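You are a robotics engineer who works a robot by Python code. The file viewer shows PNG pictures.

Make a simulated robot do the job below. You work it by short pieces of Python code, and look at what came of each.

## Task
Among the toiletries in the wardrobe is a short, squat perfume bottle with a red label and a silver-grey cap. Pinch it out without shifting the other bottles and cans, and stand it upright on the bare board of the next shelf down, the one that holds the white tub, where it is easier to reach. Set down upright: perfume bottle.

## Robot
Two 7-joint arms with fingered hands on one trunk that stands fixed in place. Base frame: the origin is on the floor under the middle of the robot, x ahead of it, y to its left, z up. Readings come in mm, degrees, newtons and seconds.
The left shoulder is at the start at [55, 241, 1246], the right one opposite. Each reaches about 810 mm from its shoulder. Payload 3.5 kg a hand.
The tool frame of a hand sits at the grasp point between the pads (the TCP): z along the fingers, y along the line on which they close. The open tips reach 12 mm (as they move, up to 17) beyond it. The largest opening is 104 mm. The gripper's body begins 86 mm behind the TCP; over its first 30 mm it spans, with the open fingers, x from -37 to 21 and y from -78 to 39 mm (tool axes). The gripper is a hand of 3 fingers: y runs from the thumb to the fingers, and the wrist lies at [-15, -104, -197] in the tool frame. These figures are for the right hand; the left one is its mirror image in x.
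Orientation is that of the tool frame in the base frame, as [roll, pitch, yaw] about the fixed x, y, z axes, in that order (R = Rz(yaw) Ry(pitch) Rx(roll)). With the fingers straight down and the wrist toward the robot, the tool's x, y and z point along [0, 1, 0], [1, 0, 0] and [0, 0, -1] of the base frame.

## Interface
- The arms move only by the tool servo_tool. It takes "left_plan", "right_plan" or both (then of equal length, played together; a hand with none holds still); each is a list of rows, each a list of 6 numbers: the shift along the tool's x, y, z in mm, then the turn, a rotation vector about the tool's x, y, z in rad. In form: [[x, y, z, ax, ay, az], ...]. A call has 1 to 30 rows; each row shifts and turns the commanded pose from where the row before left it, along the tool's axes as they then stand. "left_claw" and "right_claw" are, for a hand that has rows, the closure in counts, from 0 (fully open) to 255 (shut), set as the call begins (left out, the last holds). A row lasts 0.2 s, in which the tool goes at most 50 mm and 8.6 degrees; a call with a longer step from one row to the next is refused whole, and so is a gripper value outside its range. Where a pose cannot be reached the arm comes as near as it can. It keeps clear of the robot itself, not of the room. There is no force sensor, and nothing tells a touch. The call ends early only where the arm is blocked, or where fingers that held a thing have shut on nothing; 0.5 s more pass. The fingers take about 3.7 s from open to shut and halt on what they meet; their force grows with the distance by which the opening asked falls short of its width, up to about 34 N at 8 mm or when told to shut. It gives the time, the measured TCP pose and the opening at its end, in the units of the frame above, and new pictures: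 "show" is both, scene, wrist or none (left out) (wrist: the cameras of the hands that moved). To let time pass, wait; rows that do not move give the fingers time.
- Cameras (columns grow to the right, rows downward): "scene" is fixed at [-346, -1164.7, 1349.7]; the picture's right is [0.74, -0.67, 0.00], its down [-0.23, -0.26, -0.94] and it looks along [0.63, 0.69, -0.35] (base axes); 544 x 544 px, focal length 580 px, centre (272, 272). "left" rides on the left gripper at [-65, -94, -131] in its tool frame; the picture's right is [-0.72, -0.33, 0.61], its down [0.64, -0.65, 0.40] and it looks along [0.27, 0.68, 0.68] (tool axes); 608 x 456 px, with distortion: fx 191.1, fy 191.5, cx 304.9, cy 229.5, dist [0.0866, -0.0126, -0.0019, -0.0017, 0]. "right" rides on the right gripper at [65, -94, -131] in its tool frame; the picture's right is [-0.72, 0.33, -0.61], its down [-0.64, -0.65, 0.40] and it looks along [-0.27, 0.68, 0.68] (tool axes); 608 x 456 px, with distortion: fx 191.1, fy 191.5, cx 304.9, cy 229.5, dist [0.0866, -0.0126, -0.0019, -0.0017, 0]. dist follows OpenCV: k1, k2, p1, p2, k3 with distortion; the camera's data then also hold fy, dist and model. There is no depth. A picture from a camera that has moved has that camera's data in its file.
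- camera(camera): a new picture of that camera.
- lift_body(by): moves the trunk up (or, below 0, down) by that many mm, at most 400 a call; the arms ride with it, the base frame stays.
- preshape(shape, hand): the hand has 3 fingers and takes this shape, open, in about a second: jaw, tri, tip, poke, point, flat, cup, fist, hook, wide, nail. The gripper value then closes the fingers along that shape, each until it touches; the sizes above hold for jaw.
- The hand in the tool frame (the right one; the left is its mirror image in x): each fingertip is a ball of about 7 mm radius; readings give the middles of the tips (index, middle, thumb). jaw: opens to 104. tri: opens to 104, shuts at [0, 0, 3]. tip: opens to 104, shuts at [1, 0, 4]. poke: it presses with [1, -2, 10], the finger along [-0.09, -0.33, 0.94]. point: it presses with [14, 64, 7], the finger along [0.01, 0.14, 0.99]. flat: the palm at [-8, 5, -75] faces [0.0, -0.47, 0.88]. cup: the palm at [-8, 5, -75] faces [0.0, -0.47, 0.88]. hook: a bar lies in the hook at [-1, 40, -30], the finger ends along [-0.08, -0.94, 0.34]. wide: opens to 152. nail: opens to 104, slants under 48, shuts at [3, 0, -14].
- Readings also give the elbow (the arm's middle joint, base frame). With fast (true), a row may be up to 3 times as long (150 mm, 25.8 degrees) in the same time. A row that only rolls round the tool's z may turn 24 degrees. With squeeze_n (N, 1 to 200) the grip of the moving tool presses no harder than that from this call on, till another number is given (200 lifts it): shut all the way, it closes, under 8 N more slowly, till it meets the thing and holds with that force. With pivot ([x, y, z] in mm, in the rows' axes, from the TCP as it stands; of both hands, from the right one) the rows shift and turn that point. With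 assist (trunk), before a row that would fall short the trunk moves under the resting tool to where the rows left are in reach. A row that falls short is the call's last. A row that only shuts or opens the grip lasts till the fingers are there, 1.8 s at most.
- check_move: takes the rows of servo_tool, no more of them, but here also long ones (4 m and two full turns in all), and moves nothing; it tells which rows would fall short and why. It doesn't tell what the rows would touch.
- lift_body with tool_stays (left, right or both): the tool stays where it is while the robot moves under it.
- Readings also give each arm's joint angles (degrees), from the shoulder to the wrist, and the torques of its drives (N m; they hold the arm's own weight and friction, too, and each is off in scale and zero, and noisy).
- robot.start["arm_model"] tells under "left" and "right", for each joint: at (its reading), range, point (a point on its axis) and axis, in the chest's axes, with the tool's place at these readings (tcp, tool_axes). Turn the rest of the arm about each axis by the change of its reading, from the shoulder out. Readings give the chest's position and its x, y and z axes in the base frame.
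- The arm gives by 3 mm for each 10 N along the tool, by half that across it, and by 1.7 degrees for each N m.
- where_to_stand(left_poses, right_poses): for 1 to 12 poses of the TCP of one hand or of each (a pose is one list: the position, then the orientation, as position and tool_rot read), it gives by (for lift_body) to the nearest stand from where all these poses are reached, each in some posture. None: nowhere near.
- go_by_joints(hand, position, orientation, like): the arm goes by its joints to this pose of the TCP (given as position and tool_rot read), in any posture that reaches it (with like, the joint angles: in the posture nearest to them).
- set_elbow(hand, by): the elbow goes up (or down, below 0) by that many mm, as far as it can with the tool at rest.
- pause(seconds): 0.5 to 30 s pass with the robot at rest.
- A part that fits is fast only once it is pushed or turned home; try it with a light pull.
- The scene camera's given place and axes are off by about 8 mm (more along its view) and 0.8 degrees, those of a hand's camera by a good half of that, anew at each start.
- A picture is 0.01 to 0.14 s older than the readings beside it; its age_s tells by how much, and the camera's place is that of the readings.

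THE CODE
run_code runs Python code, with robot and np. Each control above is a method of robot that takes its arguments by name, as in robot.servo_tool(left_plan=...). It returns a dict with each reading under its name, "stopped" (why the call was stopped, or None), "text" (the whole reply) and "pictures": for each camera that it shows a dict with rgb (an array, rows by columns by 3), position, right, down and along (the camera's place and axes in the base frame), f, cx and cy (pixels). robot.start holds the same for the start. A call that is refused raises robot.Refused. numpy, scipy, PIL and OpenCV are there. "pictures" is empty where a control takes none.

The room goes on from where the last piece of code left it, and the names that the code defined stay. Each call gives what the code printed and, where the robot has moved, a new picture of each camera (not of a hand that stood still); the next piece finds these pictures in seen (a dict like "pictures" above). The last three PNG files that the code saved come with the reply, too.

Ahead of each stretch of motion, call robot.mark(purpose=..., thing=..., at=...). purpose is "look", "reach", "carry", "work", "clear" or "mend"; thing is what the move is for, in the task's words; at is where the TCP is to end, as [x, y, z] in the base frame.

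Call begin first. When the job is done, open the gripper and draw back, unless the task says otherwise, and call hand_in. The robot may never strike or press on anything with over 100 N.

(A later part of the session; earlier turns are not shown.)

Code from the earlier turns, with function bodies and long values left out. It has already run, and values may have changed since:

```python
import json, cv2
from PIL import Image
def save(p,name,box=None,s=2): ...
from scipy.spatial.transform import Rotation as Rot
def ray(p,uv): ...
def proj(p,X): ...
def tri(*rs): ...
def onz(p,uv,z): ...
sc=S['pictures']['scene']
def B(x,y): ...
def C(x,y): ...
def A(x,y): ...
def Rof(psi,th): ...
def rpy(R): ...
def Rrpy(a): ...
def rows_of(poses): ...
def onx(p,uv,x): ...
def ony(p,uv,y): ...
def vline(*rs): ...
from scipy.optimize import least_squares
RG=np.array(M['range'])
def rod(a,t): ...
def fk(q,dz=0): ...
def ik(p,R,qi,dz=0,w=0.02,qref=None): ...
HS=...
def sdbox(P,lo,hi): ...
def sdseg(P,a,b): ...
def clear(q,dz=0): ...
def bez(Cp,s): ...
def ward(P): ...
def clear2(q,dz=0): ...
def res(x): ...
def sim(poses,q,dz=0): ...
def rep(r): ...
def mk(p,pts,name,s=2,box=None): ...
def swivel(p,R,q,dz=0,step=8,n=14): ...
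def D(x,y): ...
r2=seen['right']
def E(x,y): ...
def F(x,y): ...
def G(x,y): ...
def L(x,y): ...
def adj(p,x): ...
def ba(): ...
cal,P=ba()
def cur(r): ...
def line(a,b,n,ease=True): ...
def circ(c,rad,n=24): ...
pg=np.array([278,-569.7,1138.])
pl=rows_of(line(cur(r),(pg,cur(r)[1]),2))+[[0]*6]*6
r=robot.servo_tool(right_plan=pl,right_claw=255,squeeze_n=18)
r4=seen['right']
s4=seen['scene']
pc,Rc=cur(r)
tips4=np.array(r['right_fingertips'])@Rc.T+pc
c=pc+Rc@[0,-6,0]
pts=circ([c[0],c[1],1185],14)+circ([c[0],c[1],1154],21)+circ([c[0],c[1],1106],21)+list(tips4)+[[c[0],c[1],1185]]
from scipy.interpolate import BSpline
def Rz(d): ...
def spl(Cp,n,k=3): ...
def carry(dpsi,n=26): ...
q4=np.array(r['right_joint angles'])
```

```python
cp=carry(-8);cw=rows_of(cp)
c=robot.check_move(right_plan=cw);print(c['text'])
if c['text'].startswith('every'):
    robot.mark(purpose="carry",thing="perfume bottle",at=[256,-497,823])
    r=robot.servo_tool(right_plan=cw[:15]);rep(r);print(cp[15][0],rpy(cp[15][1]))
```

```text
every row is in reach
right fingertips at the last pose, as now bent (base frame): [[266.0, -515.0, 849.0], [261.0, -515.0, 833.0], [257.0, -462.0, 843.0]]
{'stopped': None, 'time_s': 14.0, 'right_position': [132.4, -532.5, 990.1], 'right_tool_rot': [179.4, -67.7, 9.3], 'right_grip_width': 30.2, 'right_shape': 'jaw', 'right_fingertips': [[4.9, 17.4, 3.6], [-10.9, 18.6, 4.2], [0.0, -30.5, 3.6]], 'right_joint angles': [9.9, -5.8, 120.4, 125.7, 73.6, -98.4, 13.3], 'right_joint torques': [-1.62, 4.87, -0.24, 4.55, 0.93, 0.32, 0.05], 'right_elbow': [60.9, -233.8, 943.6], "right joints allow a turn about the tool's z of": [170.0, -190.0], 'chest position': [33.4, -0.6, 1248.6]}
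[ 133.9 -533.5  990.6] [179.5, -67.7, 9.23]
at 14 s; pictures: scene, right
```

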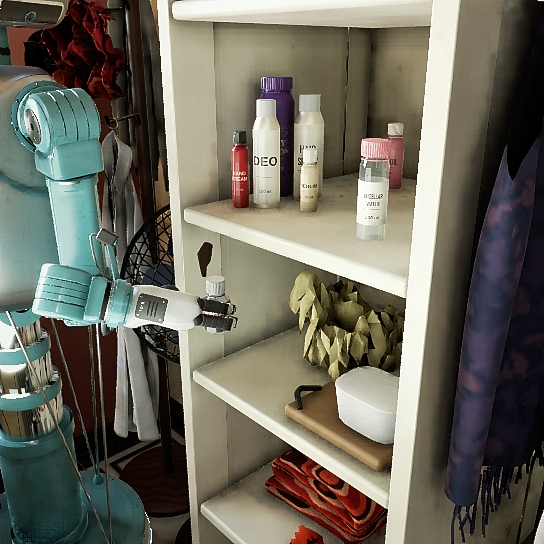

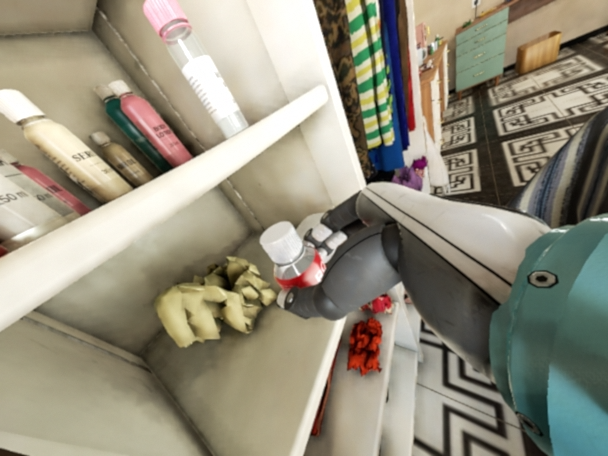

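```python
r5=seen['right'];s5=seen['scene'];R5=r
p5,Rc5=cur(r)
loc=(np.array(pts)-pc)@Rc
mk(cal(r5),loc@Rc5.T+p5,'a.png',8,(240,200,370,340))
mk(cal(s5),loc@Rc5.T+p5,'b.png',10,(160,255,265,350))
save(s5,'c.png',(0,60,260,420),3)
q5=np.array(r['right_joint angles'])
def show(p,R,q,dz=0,n=9,step=14):
    q,e=ik(p,R,q,dz,w=.1)
    for row in swivel(p,R,q,dz,step,n):
        w,t,u,_,_,J=clear2(row[:7],dz);print(row.round(),'ward',w[len(HS):].round(),'wr',J[5].round())
print('now');show(p5,Rc5,q5)
print('place');show(np.array([256,-497,823.]),cp[-1][1],q5)
```

```text
now
[  51.   34.  146.  126.   17. -144.  -35.  208. -422. 1059.] ward [-90. -41.   9. 108.] wr [ -70. -458. 1051.]
[  47.   29.  145.  126.   26. -142.  -26.  205. -404. 1041.] ward [-87. -38.  11. 109.] wr [ -70. -458. 1051.]
[  43.   25.  143.  126.   35. -139.  -18.  199. -383. 1022.] ward [-81. -33.  15. 111.] wr [ -70. -458. 1051.]
[  39.   20.  141.  126.   44. -134.  -11.  189. -361. 1003.] ward [-71. -24.  22. 115.] wr [ -70. -458. 1051.]
[  34.   15.  138.  126.   51. -129.   -4.  174. -336.  985.] ward [-56. -11.  33. 120.] wr [ -70. -458. 1051.]
[  29.    9.  135.  126.   58. -122.    2.  153. -309.  968.] ward [-33.   6.  48. 128.] wr [ -70. -458. 1051.]
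[  23.    4.  131.  126.   64. -115.    7.  127. -282.  955.] ward [  3.  29.  66. 137.] wr [ -70. -458. 1051.]
[  17.   -1.  126.  126.   69. -107.   10.   96. -257.  947.] ward [ 43.  58.  88. 148.] wr [ -70. -458. 1051.]
[  10.   -6.  120.  126.   74.  -98.   13.   62. -235.  944.] ward [ 83.  92. 113. 160.] wr [ -70. -458. 1051.]
[   3.  -10.  115.  126.   78.  -90.   15.   26. -216.  946.] ward [124. 126. 139. 173.] wr [ -70. -458. 1051.]
[  -5.  -13.  108.  126.   81.  -81.   17.  -11. -202.  953.] ward [162. 159. 166. 186.] wr [ -70. -458. 1051.]
[ -13.  -15.  102.  126.   85.  -73.   18.  -47. -192.  965.] ward [199. 192. 193. 199.] wr [ -70. -458. 1051.]
[ -21.  -16.   95.  126.   88.  -65.   19.  -82. -187.  981.] ward [232. 221. 218. 211.] wr [ -70. -458. 1051.]
[ -29.  -16.   88.  126.   92.  -56.   19. -115. -186. 1001.] ward [262. 249. 242. 223.] wr [ -70. -458. 1051.]
[ -37.  -15.   81.  126.   96.  -48.   18. -145. -189. 1024.] ward [289. 273. 263. 234.] wr [ -70. -458. 1051.]
[ -45.  -14.   75.  126.  101.  -40.   16. -172. -197. 1049.] ward [311. 294. 281. 243.] wr [ -70. -458. 1051.]
[ -52.  -11.   69.  126.  106.  -32.   13. -195. -208. 1075.] ward [329. 310. 296. 251.] wr [ -70. -458. 1051.]
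place
[  60.   22.  164.  104.   13. -113.  -67.  263. -362. 1064.] ward [-106. -113.  -80.    1.] wr [  56. -416.  884.]
[  58.   16.  159.  104.   21. -111.  -59.  265. -332. 1050.] ward [-76. -88. -82.  -0.] wr [  56. -416.  884.]
[  55.    9.  154.  104.   29. -108.  -52.  262. -303. 1036.] ward [-47. -62. -78.   1.] wr [  56. -416.  884.]
[  52.    3.  148.  104.   36. -104.  -46.  254. -273. 1021.] ward [-17. -37. -56.   4.] wr [  56. -416.  884.]
[  48.   -3.  142.  104.   43.  -99.  -39.  240. -245. 1007.] ward [ 11. -12. -35.   9.] wr [  56. -416.  884.]
[  43.   -8.  136.  104.   49.  -94.  -34.  220. -218.  995.] ward [ 38.  11. -16.  16.] wr [  56. -416.  884.]
[  38.  -13.  128.  104.   55.  -88.  -29.  197. -196.  983.] ward [60. 31.  5. 25.] wr [  56. -416.  884.]
[  31.  -17.  121.  104.   60.  -81.  -25.  170. -177.  974.] ward [80. 50. 27. 35.] wr [  56. -416.  884.]
[  25.  -20.  113.  104.   64.  -75.  -22.  140. -162.  967.] ward [99. 71. 48. 46.] wr [  56. -416.  884.]
[  18.  -22.  104.  104.   68.  -68.  -18.  109. -153.  962.] ward [119.  91.  69.  57.] wr [  56. -416.  884.]
[  11.  -23.   96.  104.   72.  -61.  -16.   77. -147.  959.] ward [138. 111.  89.  69.] wr [  56. -416.  884.]
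[   4.  -24.   87.  104.   76.  -54.  -13.   45. -147.  959.] ward [157. 130. 108.  81.] wr [  56. -416.  884.]
[  -4.  -23.   79.  104.   80.  -47.  -11.   13. -150.  960.] ward [176. 149. 126.  93.] wr [  56. -416.  884.]
[ -11.  -21.   70.  104.   84.  -40.  -10.  -19. -159.  964.] ward [194. 167. 144. 104.] wr [  56. -416.  884.]
[ -17.  -18.   62.  104.   89.  -33.   -9.  -49. -171.  970.] ward [211. 184. 161. 115.] wr [  56. -416.  884.]
[ -23.  -15.   54.  104.   94.  -25.  -10.  -76. -188.  978.] ward [226. 200. 177. 125.] wr [  56. -416.  884.]
[ -28.  -11.   48.  104.  102.  -19.  -12.  -98. -207.  986.] ward [239. 213. 190. 133.] wr [  56. -416.  884.]
at 14 s; pictures: a.png, b.png, c.png
```

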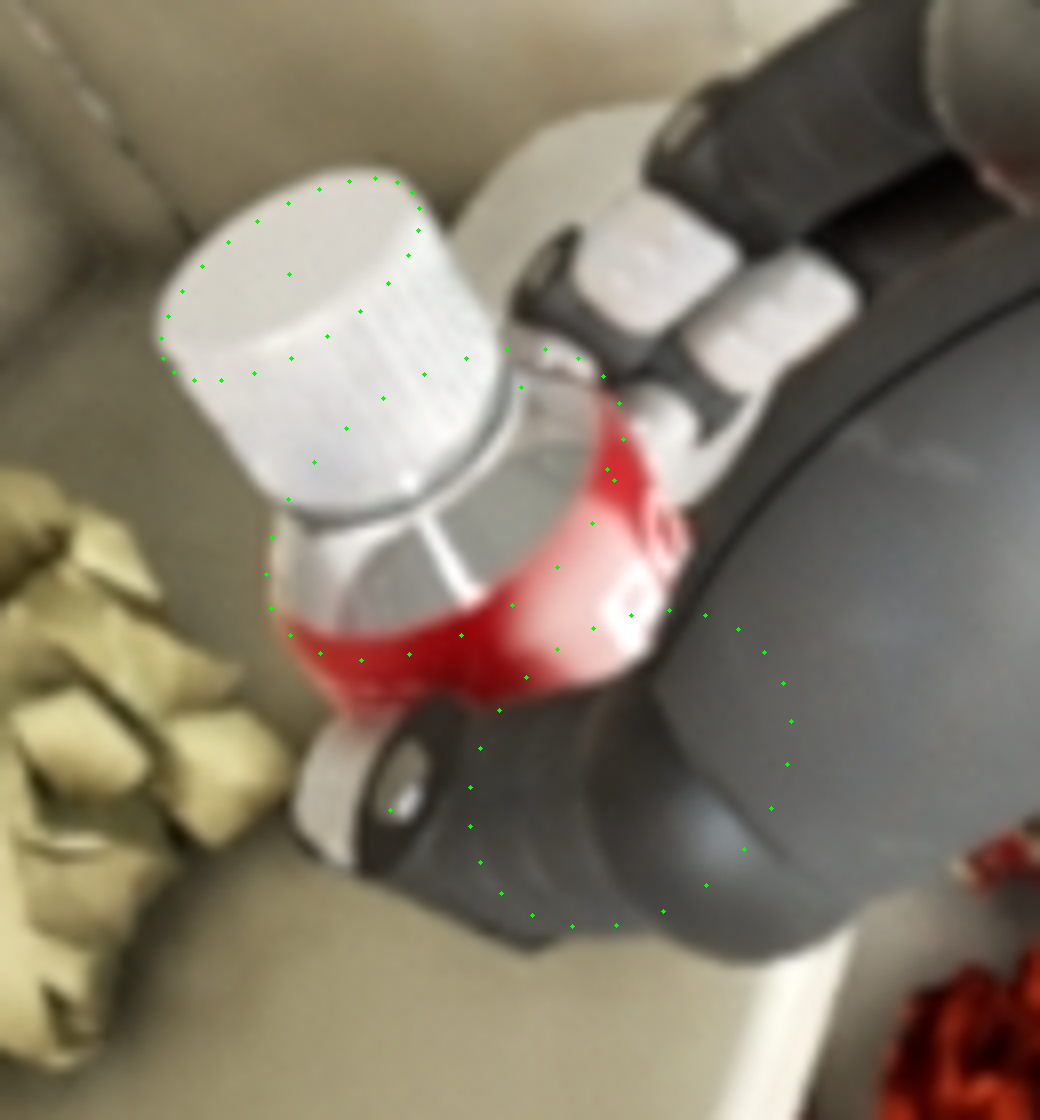

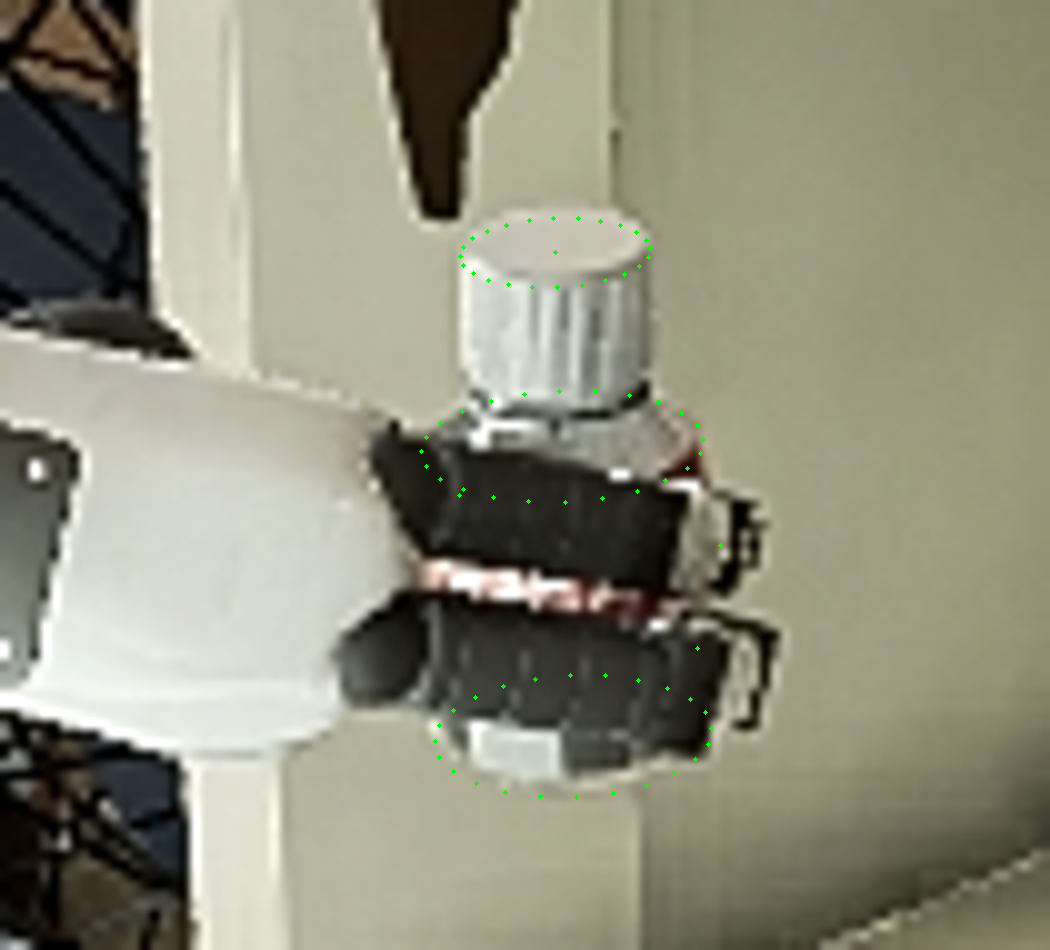

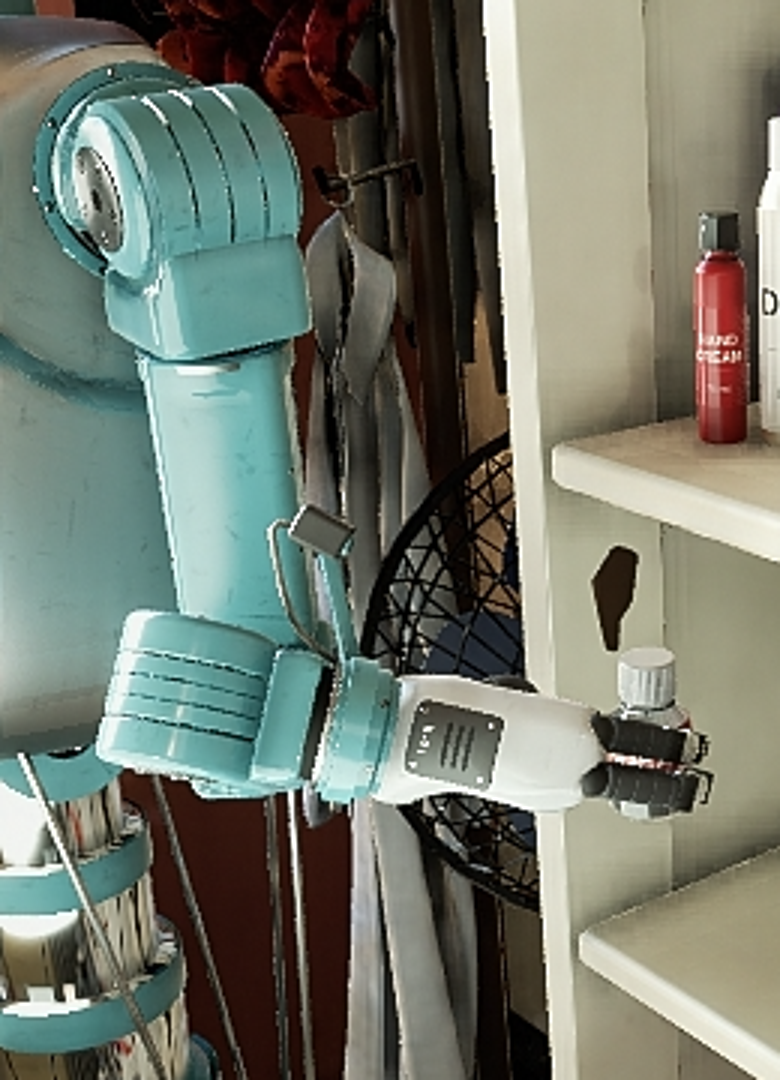

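```python
def ik2(p,R,qi,ylim=-234):
    def f(q):
        a,b,J=fk(q)
        return np.r_[a-p,200*Rot.from_matrix(R.T@b).as_rotvec(),.1*(q-qi),max(J[3][1]-ylim,0)]
    s=least_squares(f,np.clip(qi,RG[:,0]+3.01,RG[:,1]-3.01),bounds=(RG[:,0]+3,RG[:,1]-3),max_nfev=80)
    return s.x,np.linalg.norm(s.fun[:6])
def sim2(ps,q,every=2):
    for i,(p,R) in enumerate(ps[1:]):
        q,e=ik2(p,R,q);w,t,u,p,R,J=clear2(q)
        if i%every==0 or i==len(ps)-2: print(p.round(),q.round(),round(e,1),'el',J[3].round(),'wr',J[5].round(),round(w[len(HS):].min()))
    return q
def down(dpsi,end,n=12):
    X,s=spl([p5,p5+[35,0,-40],np.array(end)+[-35,-18,45],end],n)
    u=1-(1-s)**1.5
    return [(x,Rz(dpsi*t)@Rc5) for x,t in zip(X,u)]
for d,y in((22,-495),(28,-492),(34,-490)):
    print(d);dp=down(d,[256,y,846]);full=dp+[(np.array([256,y,822.]),dp[-1][1])];sim2(full,q5);print(robot.check_move(right_plan=rows_of(full))['text'])
save(r5,'a.png',(120,220,370,456),4)
```

```text
22
[ 137. -532.  985.] [ 10.  -6. 120. 125.  73. -98.  12.] 0.0 el [  63. -235.  944.] wr [ -67. -462. 1045.] 82
[ 155. -530.  964.] [ 10.  -6. 116. 120.  72. -98.   7.] 0.0 el [  67. -236.  944.] wr [ -53. -476. 1025.] 79
[ 182. -524.  934.] [ 11.  -6. 112. 114.  71. -98.   1.] 0.0 el [  73. -236.  944.] wr [ -31. -491.  995.] 74
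[ 210. -515.  902.] [ 12.  -6. 107. 107.  69. -97.  -6.] 0.0 el [  80. -235.  945.] wr [  -5. -501.  962.] 64
[ 235. -505.  872.] [ 14.  -7. 105. 102.  67. -96. -12.] 0.0 el [  89. -234.  946.] wr [  20. -505.  933.] 53
[ 252. -497.  851.] [ 17.  -7. 105.  98.  63. -96. -18.] 0.1 el [ 105. -234.  948.] wr [  37. -503.  912.] 37
[ 256. -495.  822.] [ 17.  -6. 107.  91.  62. -94. -24.] 0.0 el [ 108. -238.  948.] wr [  41. -501.  883.] 34
every row is in reach
right fingertips at the last pose, as now bent (base frame): [[273.0, -507.0, 824.0], [269.0, -511.0, 809.0], [246.0, -466.0, 820.0]]
28
[ 137. -532.  985.] [ 10.  -6. 119. 124.  74. -99.  12.] 0.0 el [  62. -236.  944.] wr [ -67. -463. 1045.] 83
[ 155. -530.  964.] [ 10.  -5. 116. 119.  73. -99.   7.] 0.0 el [  63. -240.  944.] wr [ -54. -481. 1024.] 79
[ 182. -523.  934.] [  10.   -4.  111.  112.   72. -100.    0.] 0.0 el [  66. -245.  944.] wr [ -33. -501.  995.] 74
[ 210. -513.  902.] [  10.   -4.  106.  105.   70. -100.   -7.] 0.0 el [  71. -248.  944.] wr [  -5. -516.  962.] 67
[ 235. -502.  872.] [ 11.  -4. 102.  98.  68. -98. -13.] 0.0 el [  78. -249.  945.] wr [  21. -523.  933.] 57
[ 252. -494.  851.] [ 12.  -4. 100.  94.  67. -97. -17.] 0.0 el [  83. -248.  945.] wr [  38. -522.  912.] 50
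[ 256. -492.  822.] [ 12.  -4. 100.  88.  66. -94. -23.] 0.0 el [  82. -251.  945.] wr [  42. -521.  883.] 50
every row is in reach
right fingertips at the last pose, as now bent (base frame): [[274.0, -502.0, 824.0], [270.0, -507.0, 809.0], [243.0, -465.0, 820.0]]
34
[ 137. -532.  985.] [ 10.  -6. 119. 124.  74. -99.  12.] 0.0 el [  61. -237.  944.] wr [ -67. -464. 1045.] 83
[ 156. -530.  964.] [   9.   -4.  115.  118.   74. -100.    7.] 0.0 el [  60. -245.  944.] wr [ -56. -486. 1024.] 80
[ 182. -522.  934.] [   9.   -3.  110.  110.   73. -102.   -0.] 0.0 el [  61. -254.  944.] wr [ -33. -512.  995.] 75
[ 210. -512.  902.] [   9.   -1.  104.  102.   71. -102.   -8.] 0.0 el [  64. -261.  944.] wr [  -4. -532.  962.] 68
[ 235. -500.  872.] [   9.   -1.  100.   95.   69. -101.  -14.] 0.0 el [  69. -266.  945.] wr [  24. -542.  933.] 61
[ 252. -492.  851.] [  10.   -1.   97.   90.   67. -100.  -18.] 0.0 el [  75. -266.  945.] wr [  42. -542.  912.] 53
[ 256. -490.  822.] [ 10.  -0.  97.  83.  67. -97. -24.] 0.0 el [  74. -269.  946.] wr [  47. -541.  883.] 53
every row is in reach
right fingertips at the last pose, as now bent (base frame): [[276.0, -499.0, 825.0], [272.0, -503.0, 810.0], [241.0, -465.0, 820.0]]
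at 14 s; pictures: scene, a.png
```

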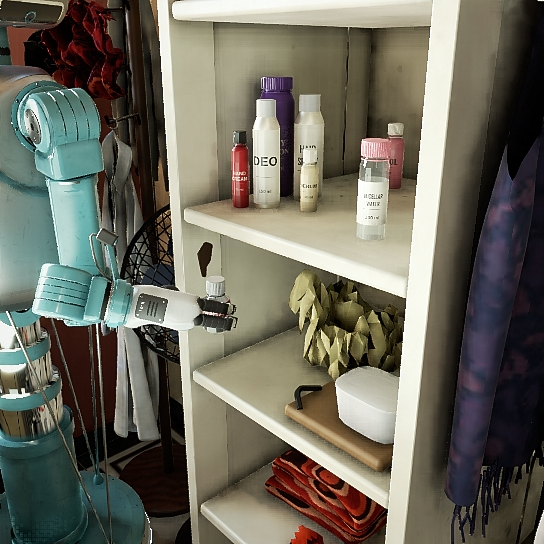

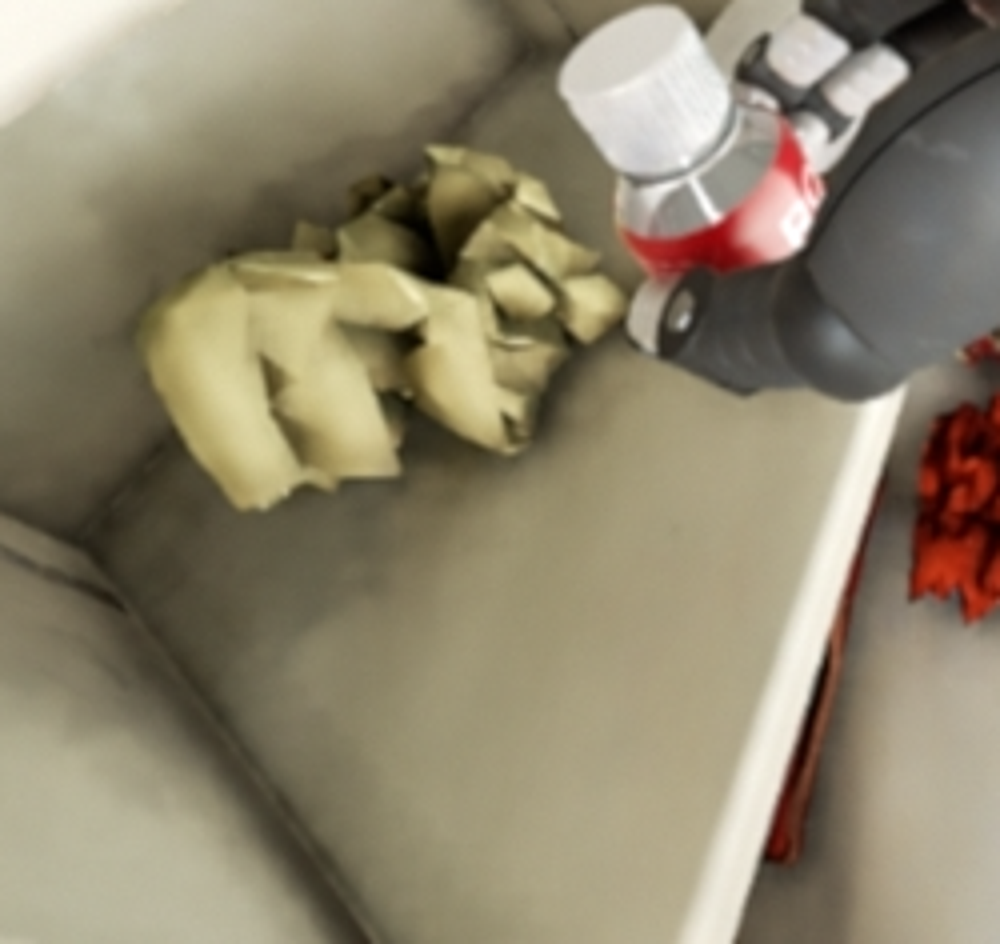

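```python
def H_(x,y): return (120+x/4-.5,220+y/4-.5)
g=[tri(ray(cal(sc),L(497,290)),ray(cal(r5),H_(250,505))),tri(ray(cal(sc),L(522,368)),ray(cal(r5),H_(395,470))),tri(ray(cal(sc),L(545,480)),ray(cal(r5),H_(510,450)))]
print(g)
dp=down(32,[256,-488,846],12);pl=rows_of(dp)
c=robot.check_move(right_plan=pl);print(c['text'])
if c['text'].startswith('every') and min(a[0][0] for a in g)>315:
    robot.mark(purpose="carry",thing="perfume bottle",at=[256,-488,823])
    r=robot.servo_tool(right_plan=pl);rep(r)
```

```text
[(array([ 393.9, -431.2,  874.6]), [4.5, 4.5]), (array([ 374.7, -465.7,  845.5]), [0.7, 0.7]), (array([ 361. , -496.8,  803.8]), [0.8, 0.8])]
every row is in reach
right fingertips at the last pose, as now bent (base frame): [[275.0, -497.0, 848.0], [271.0, -502.0, 834.0], [241.0, -462.0, 844.0]]
{'stopped': None, 'time_s': 16.9, 'right_position': [259.5, -485.2, 846.2], 'right_tool_rot': [179.7, -67.8, 40.9], 'right_grip_width': 30.2, 'right_shape': 'jaw', 'right_fingertips': [[6.3, 17.8, 3.6], [-10.9, 18.6, 4.2], [-0.5, -31.7, 3.1]], 'right_joint angles': [15.8, -2.0, 102.7, 91.5, 61.9, -102.4, -20.7], 'right_joint torques': [1.9, 5.82, -0.78, 4.55, 1.06, -0.14, 0.05], 'right_elbow': [100.0, -254.9, 949.7], "right joints allow a turn about the tool's z of": [190.0, -80.0], 'chest position': [33.6, -0.7, 1248.7]}
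at 17 s; pictures: scene, right
```

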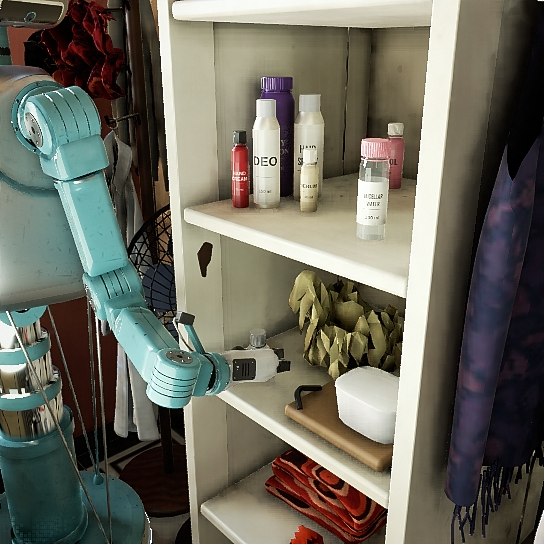

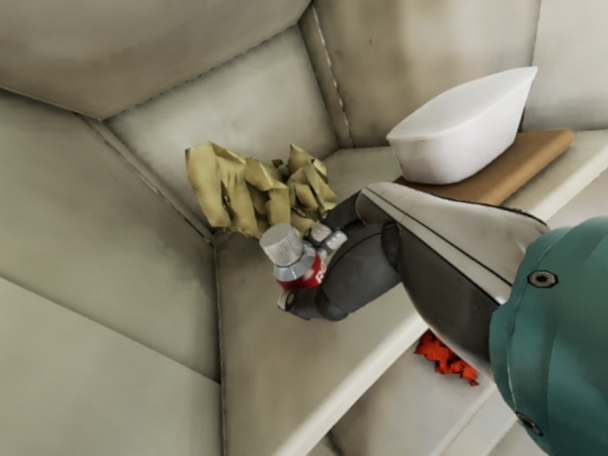

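```python
r6=seen['right'];s6=seen['scene'];R6=r;p6,Rc6=cur(r)
save(r6,'a.png',(180,216,440,456),4)
mk(cal(s6),loc@Rc6.T+p6,'b.png',7,(170,300,320,430))
save(r6,'c.png',(370,50,608,250),4)
```

```text
at 17 s; pictures: a.png, b.png, c.png
```

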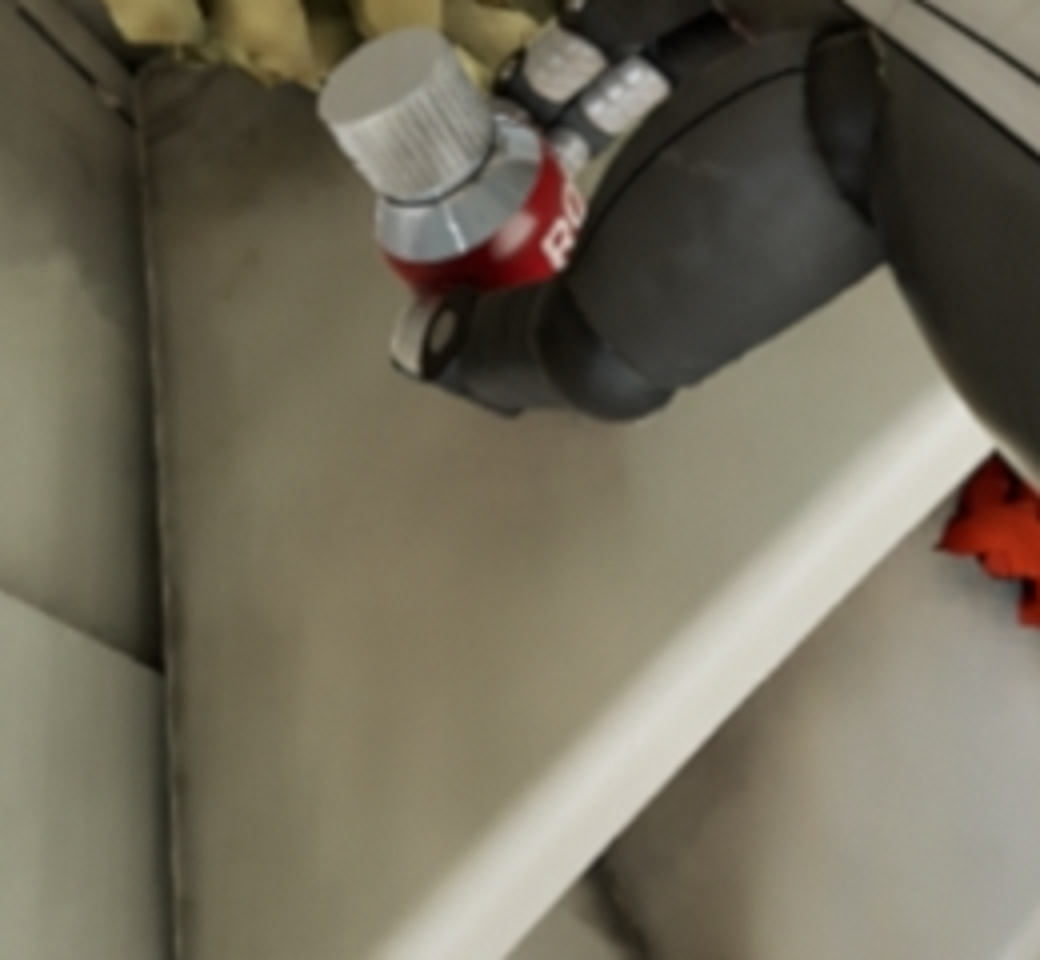

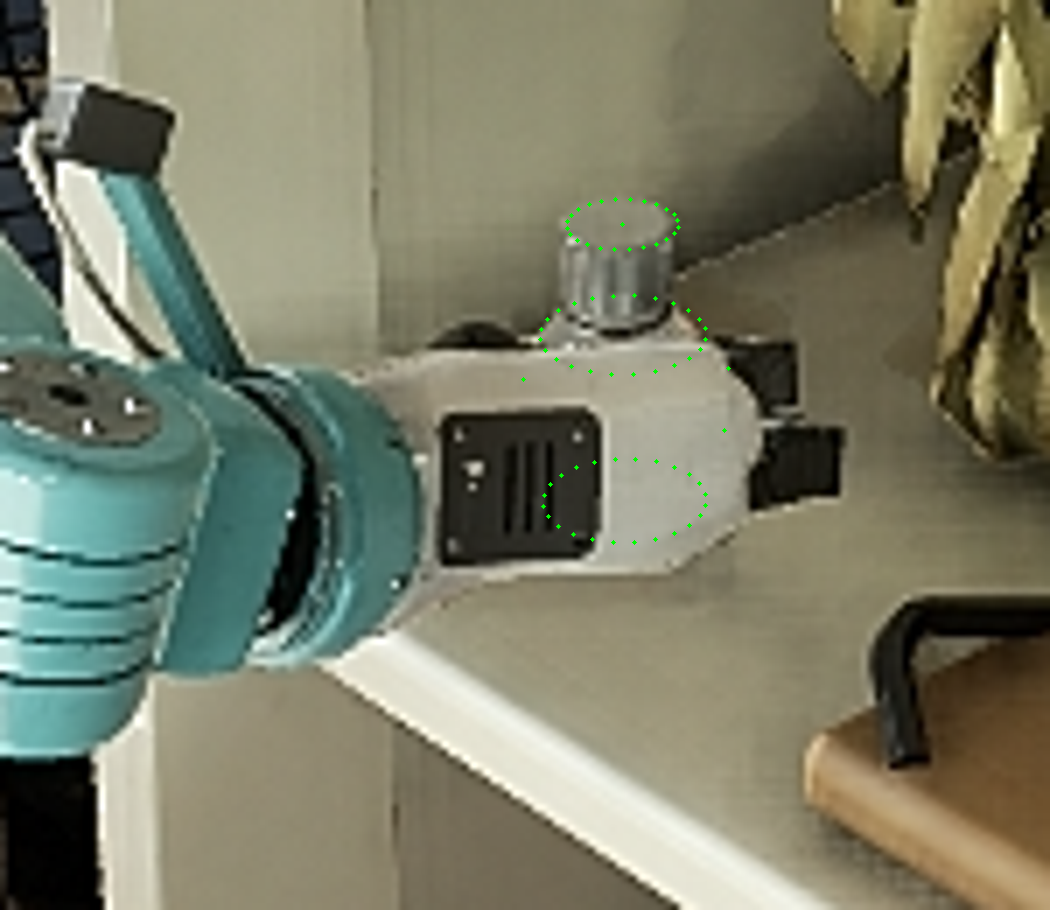

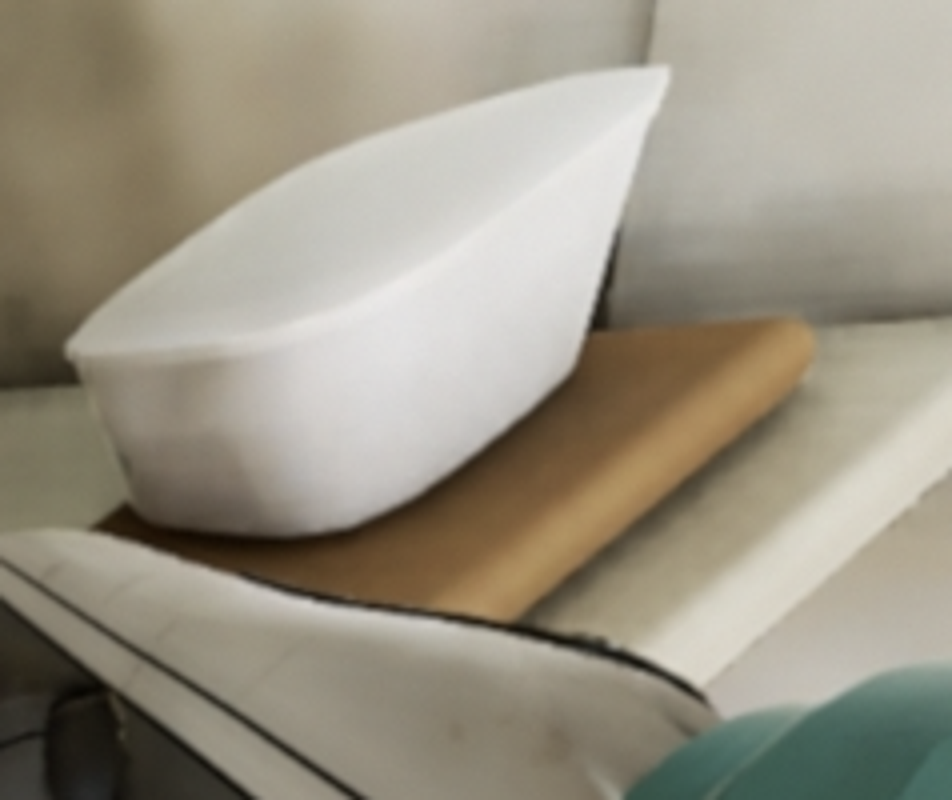

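```python
def I(x,y): return (180+x/4-.5,216+y/4-.5)
print('seam',tri(ray(cal(sc),L(218,468)),ray(cal(r6),I(166,674))))
print('corner',tri(ray(cal(r5),H_(85,545)),ray(cal(r6),I(138,78))))
for z in(783,786,789,792,795):
    print(z,[onz(cal(r6),uv,z)[:2] for uv in(I(176,900),I(166,674),I(152,350))],[onz(cal(r5),uv,z)[:2] for uv in(H_(375,935),H_(240,760))],[onz(cal(sc),uv,z)[:2] for uv in(L(218,468),L(400,391))])
print([ony(cal(sc),uv,-365) for uv in(C(200,603),L(218,468),C(62,637),L(98,528))])
```

```text
seam (array([ 266.9, -364.6,  791.2]), [0.4, 0.4])
corner (array([ 669.4, -364.5,  787.7]), [0.7, 0.7])
783 [array([ 231.9, -359.5]), array([ 274.6, -359. ]), array([ 394.8, -358.9])] [array([ 309.7, -361. ]), array([ 426. , -359.4])] [array([ 275.3, -353. ]), array([ 398.5, -352.6])]
786 [array([ 230. , -361.5]), array([ 272., -361.]), array([ 390.1, -361. ])] [array([ 307.1, -361.8]), array([ 422.3, -360.3])] [array([ 272. , -357.3]), array([ 394.5, -357. ])]
789 [array([ 228.1, -363.6]), array([ 269.3, -363. ]), array([ 385.5, -363. ])] [array([ 304.4, -362.7]), array([ 418.5, -361.1])] [array([ 268.7, -361.7]), array([ 390.6, -361.3])]
792 [array([ 226.2, -365.6]), array([ 266.7, -365.1]), array([ 380.8, -365.1])] [array([ 301.7, -363.5]), array([ 414.7, -362. ])] [array([ 265.4, -366. ]), array([ 386.6, -365.6])]
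795 [array([ 224.4, -367.6]), array([ 264.1, -367.1]), array([ 376.2, -367.1])] [array([ 299. , -364.4]), array([ 410.9, -362.9])] [array([ 262.1, -370.3]), array([ 382.7, -369.9])]
[array([ 267.7, -365. , 1104.5]), array([ 266.2, -365. ,  791.3]), array([ 193.8, -365. , 1101.9]), array([ 194.1, -365. ,  786.3])]
at 17 s; pictures: none, as the robot has not moved
```

```python
robot.mark(purpose="carry",thing="perfume bottle",at=[258,-486,823])
pl=[list(map(float,Rc6.T@np.array([0,0,-d])))+[0,0,0] for d in(6,7,5,3.5,2)]
r=robot.servo_tool(right_plan=pl,show='both');rep(r)
r7=r['pictures']['right'];s7=r['pictures']['scene'];p7,Rc7=cur(r)
save(r7,'a.png',(180,216,440,456),4)
mk(cal(s7),loc@Rc7.T+p7,'b.png',7,(170,300,320,430))
```

```text
{'stopped': None, 'time_s': 18.3, 'right_position': [259.8, -487.4, 826.1], 'right_tool_rot': [179.7, -67.9, 40.9], 'right_grip_width': 30.4, 'right_shape': 'jaw', 'right_fingertips': [[6.3, 17.8, 3.6], [-9.9, 18.5, 3.7], [0.0, -32.3, 3.1]], 'right_joint angles': [14.9, -1.1, 102.4, 85.6, 61.8, -99.9, -24.8], 'right_joint torques': [1.53, 4.63, -0.59, 3.97, 0.36, -0.07, -0.03], 'right_elbow': [97.0, -263.5, 947.4], "right joints allow a turn about the tool's z of": [180.0, -70.0], 'chest position': [33.3, -0.3, 1248.8]}
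at 18 s; pictures: scene, right, a.png, b.png
```

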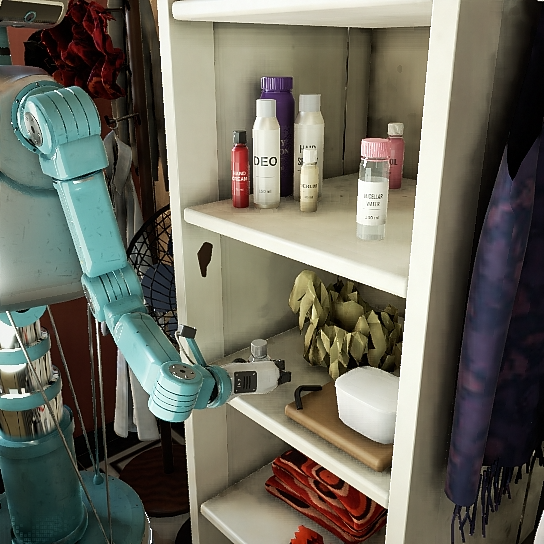

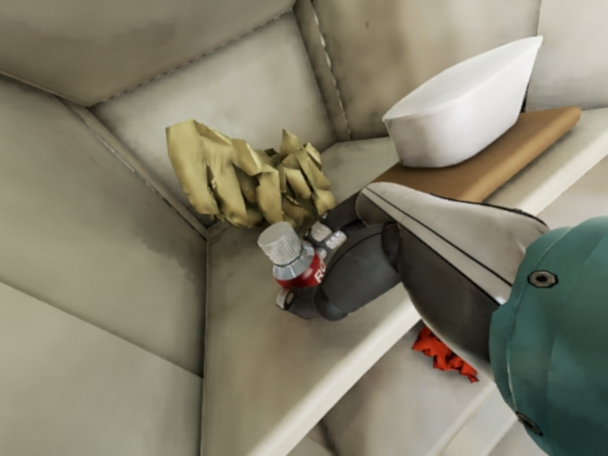

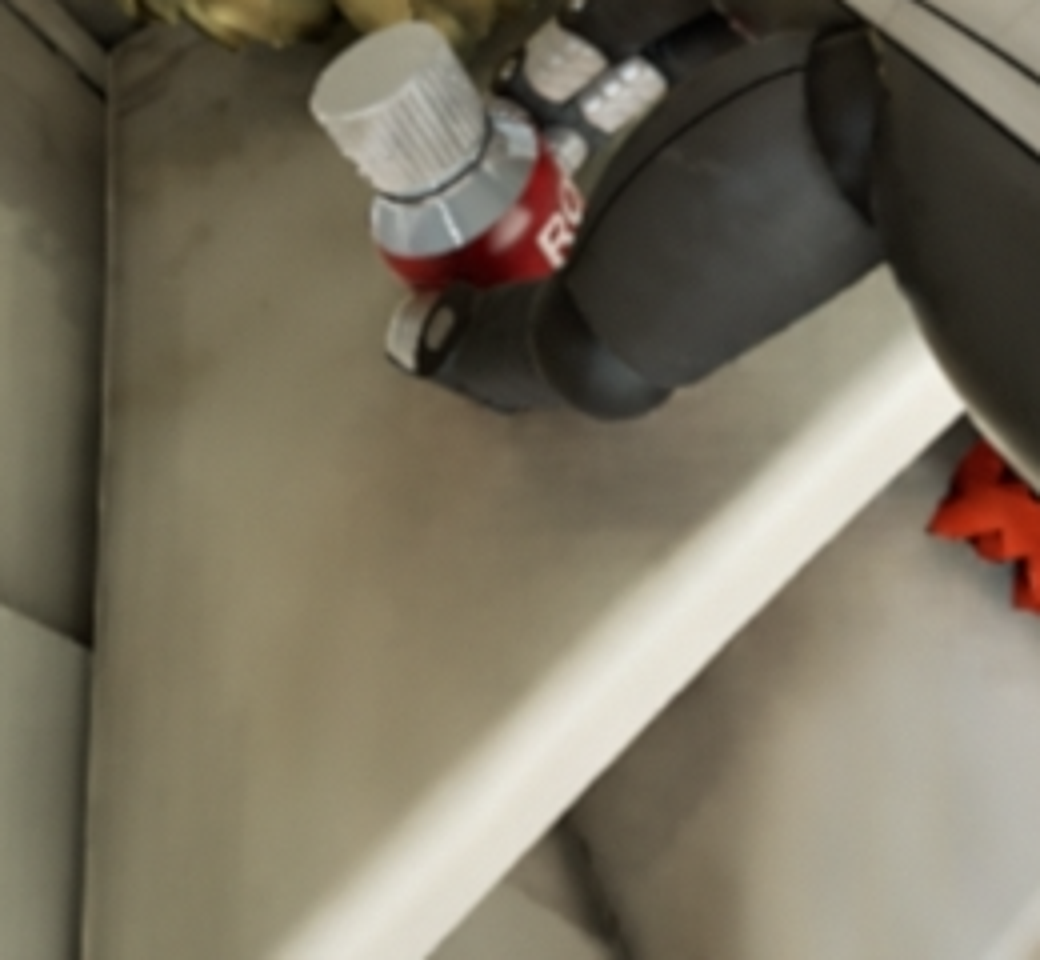

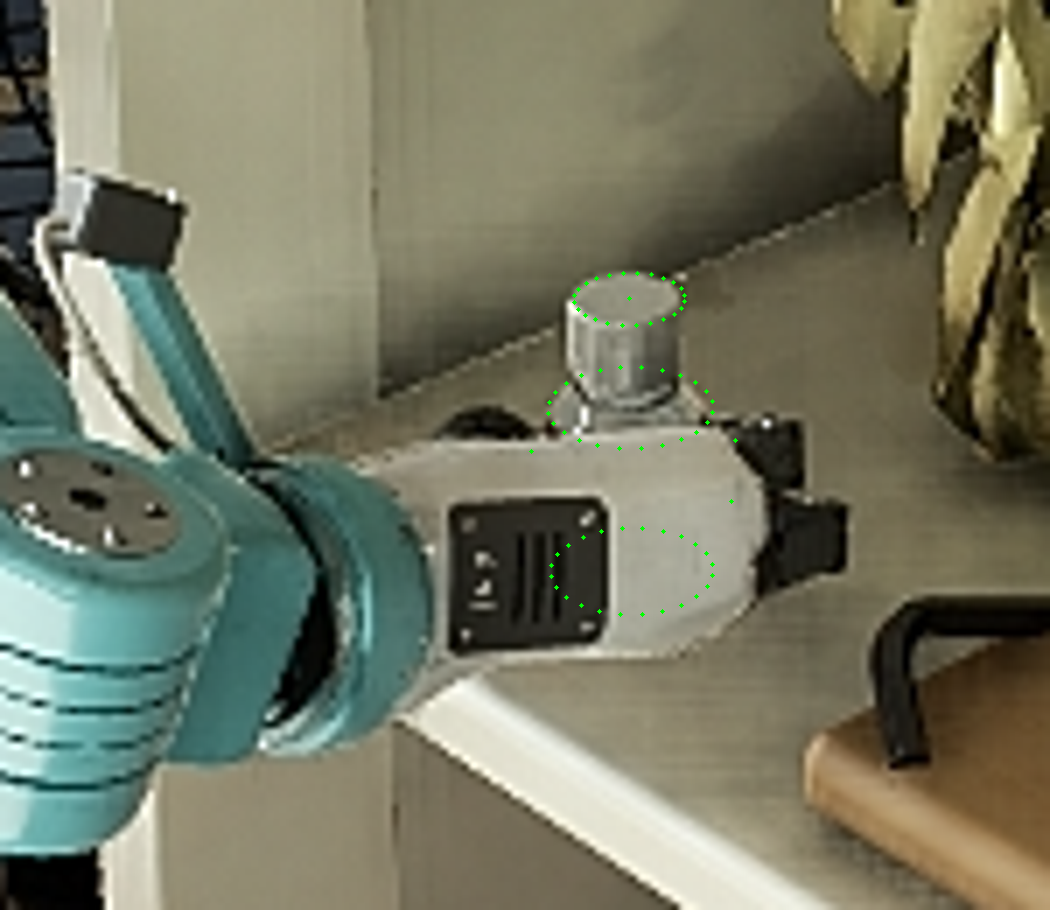

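```python
pe=p7-135*Rc7[:,2]
pl=rows_of(line((p7,Rc7),(pe,Rc7),8))
c=robot.check_move(right_plan=pl);print(c['text'],pe)
if c['text'].startswith('every'):
    robot.mark(purpose="clear",thing="perfume bottle",at=pe.round().tolist())
    r=robot.servo_tool(right_plan=[[0]*6],right_claw=40);rep(r)
    if r['right_grip_width']>70:
        r=robot.servo_tool(right_plan=pl);rep(r)
```

```text
every row is in reach
right fingertips at the last pose, as now bent (base frame): [[180.0, -578.0, 876.0], [177.0, -583.0, 862.0], [146.0, -543.0, 871.0]] [ 164.8 -568.8  876.9]
{'stopped': None, 'time_s': 20.0, 'right_position': [259.2, -488.0, 822.5], 'right_tool_rot': [179.7, -67.8, 40.9], 'right_grip_width': 85.3, 'right_shape': 'jaw', 'right_fingertips': [[7.1, 51.3, 3.7], [-10.8, 49.7, 4.2], [-0.1, -52.1, 2.7]], 'right_joint angles': [14.9, -1.1, 102.3, 85.5, 61.8, -99.8, -24.9], 'right_joint torques': [2.34, 5.83, -0.6, 4.13, 0.95, -0.19, -0.03], 'right_elbow': [97.0, -263.5, 947.4], "right joints allow a turn about the tool's z of": [180.0, -70.0], 'chest position': [33.5, -0.6, 1248.7]}
{'stopped': None, 'time_s': 22.1, 'right_position': [166.4, -570.2, 873.3], 'right_tool_rot': [180.0, -67.8, 40.6], 'right_grip_width': 85.4, 'right_shape': 'jaw', 'right_fingertips': [[7.1, 51.3, 3.7], [-10.8, 49.7, 4.2], [-0.1, -52.1, 2.7]], 'right_joint angles': [-2.6, 14.0, 100.9, 74.3, 77.4, -101.5, -17.9], 'right_joint torques': [-1.68, 8.67, 0.65, 4.53, 0.86, 0.0, 0.0], 'right_elbow': [7.0, -340.3, 963.0], "right joints allow a turn about the tool's z of": [160.0, -50.0], 'chest position': [33.4, -0.6, 1248.8]}
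at 22 s; pictures: scene, right
```

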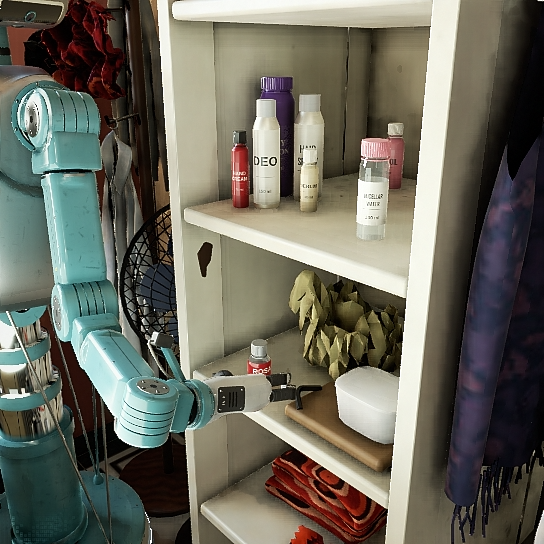

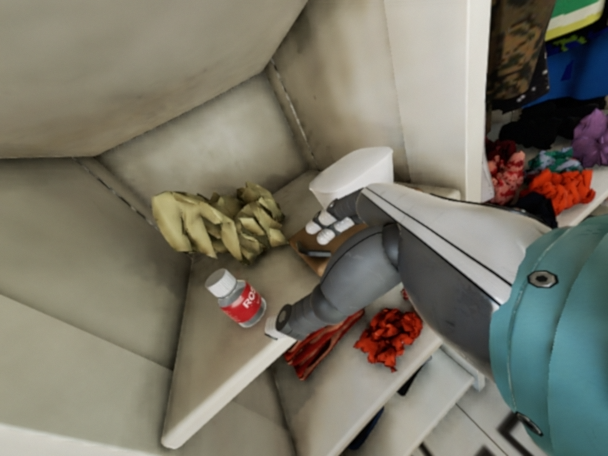

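```python
r8=seen['right'];s8=seen['scene']
top=tri(ray(cal(s8),(258.7,342.2)),ray(cal(r8),(215,277.5)));print(top)
t=top[0]
mk(cal(r8),circ(t,14)+circ(t-[0,0,79],21),'a.png',6,(160,230,340,390))
a=np.asarray(sc['rgb']).astype(np.uint8);b=np.asarray(s8['rgb']).astype(np.uint8)
d=cv2.absdiff(a,b)
Image.fromarray(np.hstack([x[50:500,180:420] for x in(a,b,d)])).resize((1440,900),Image.BICUBIC).save('b.png')
```

```text
(array([ 253.6, -483.4,  871.9]), [0.8, 0.8])
at 22 s; pictures: a.png, b.png
```

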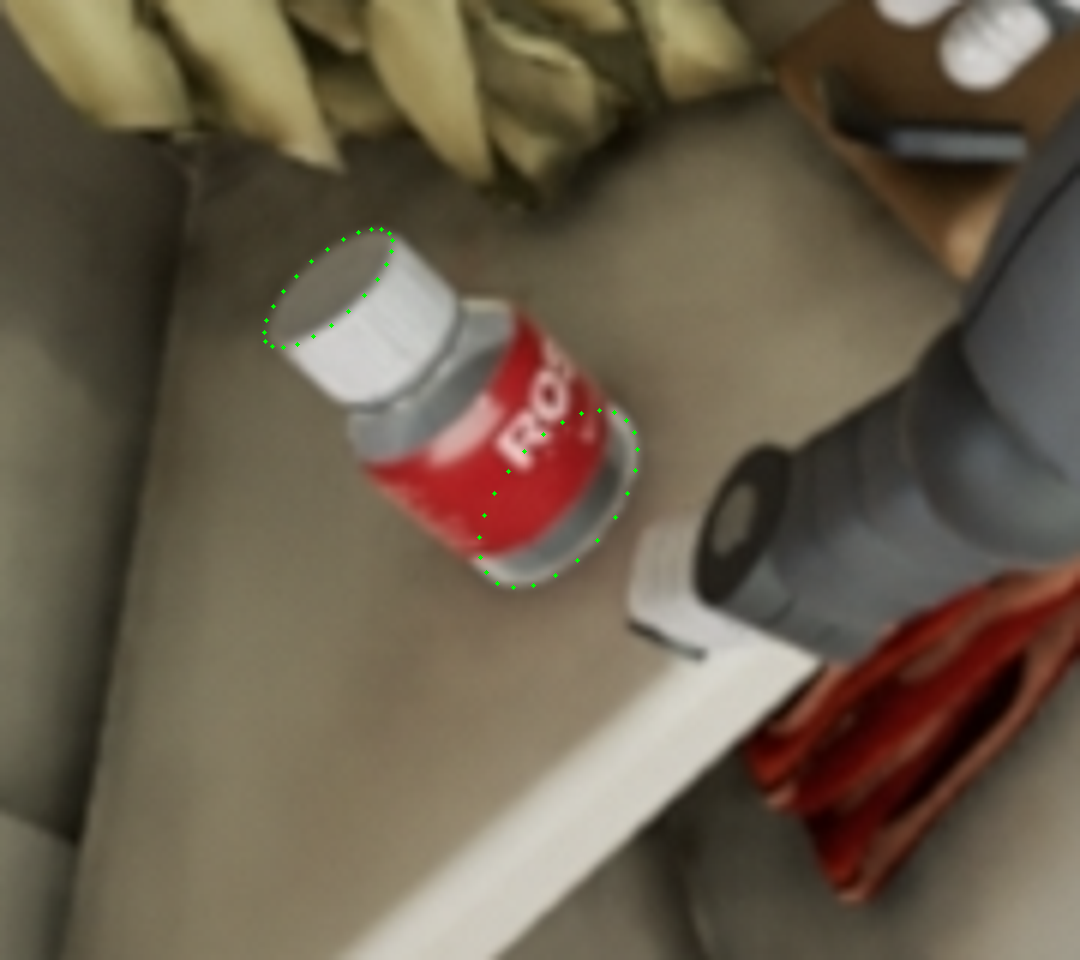

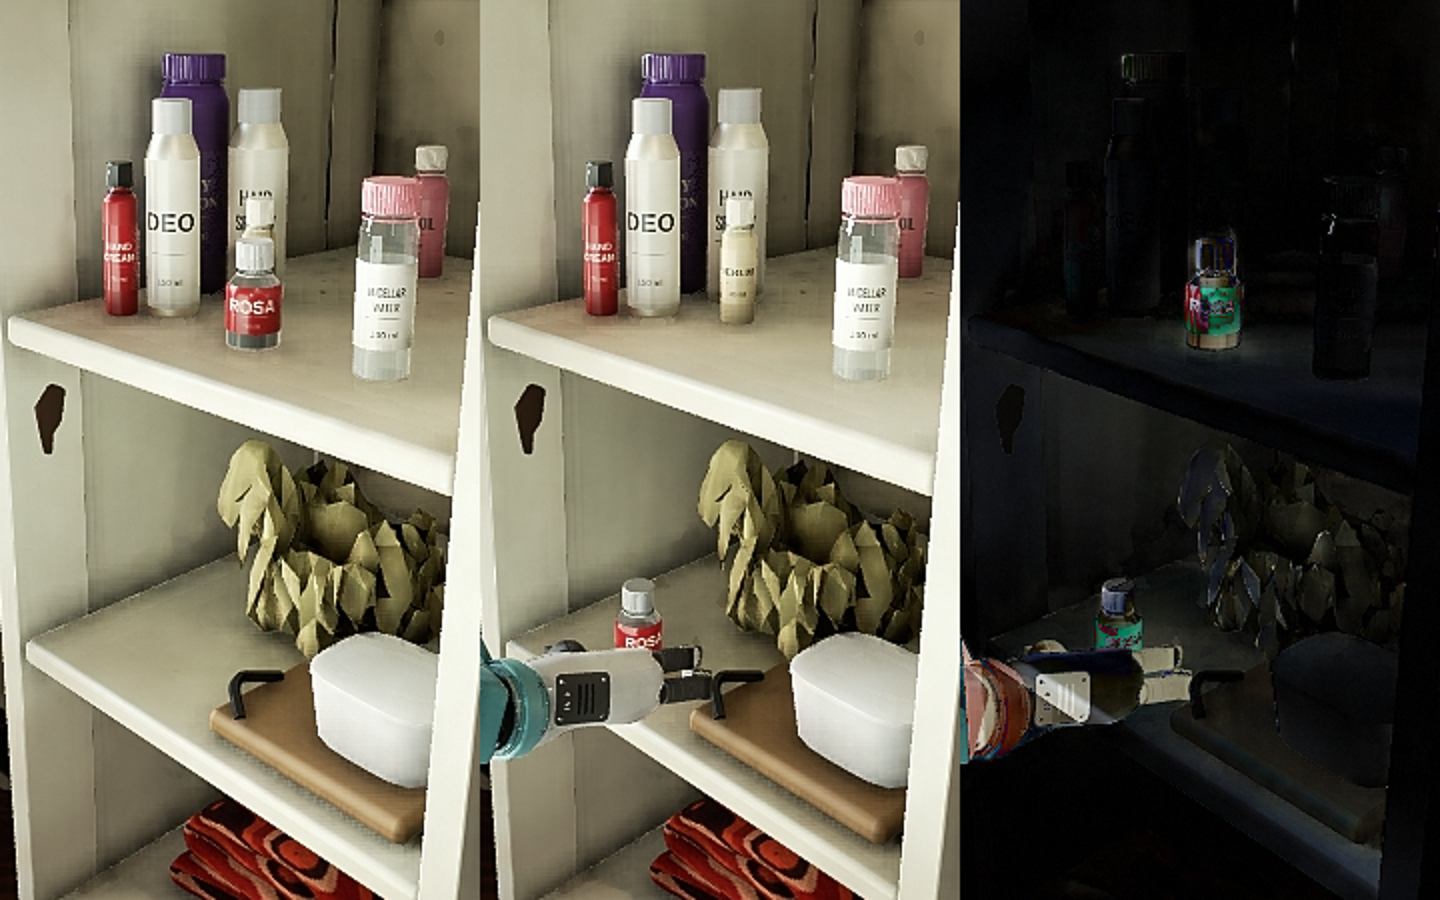

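Request:
hand_in()

```text
Handed in.
```

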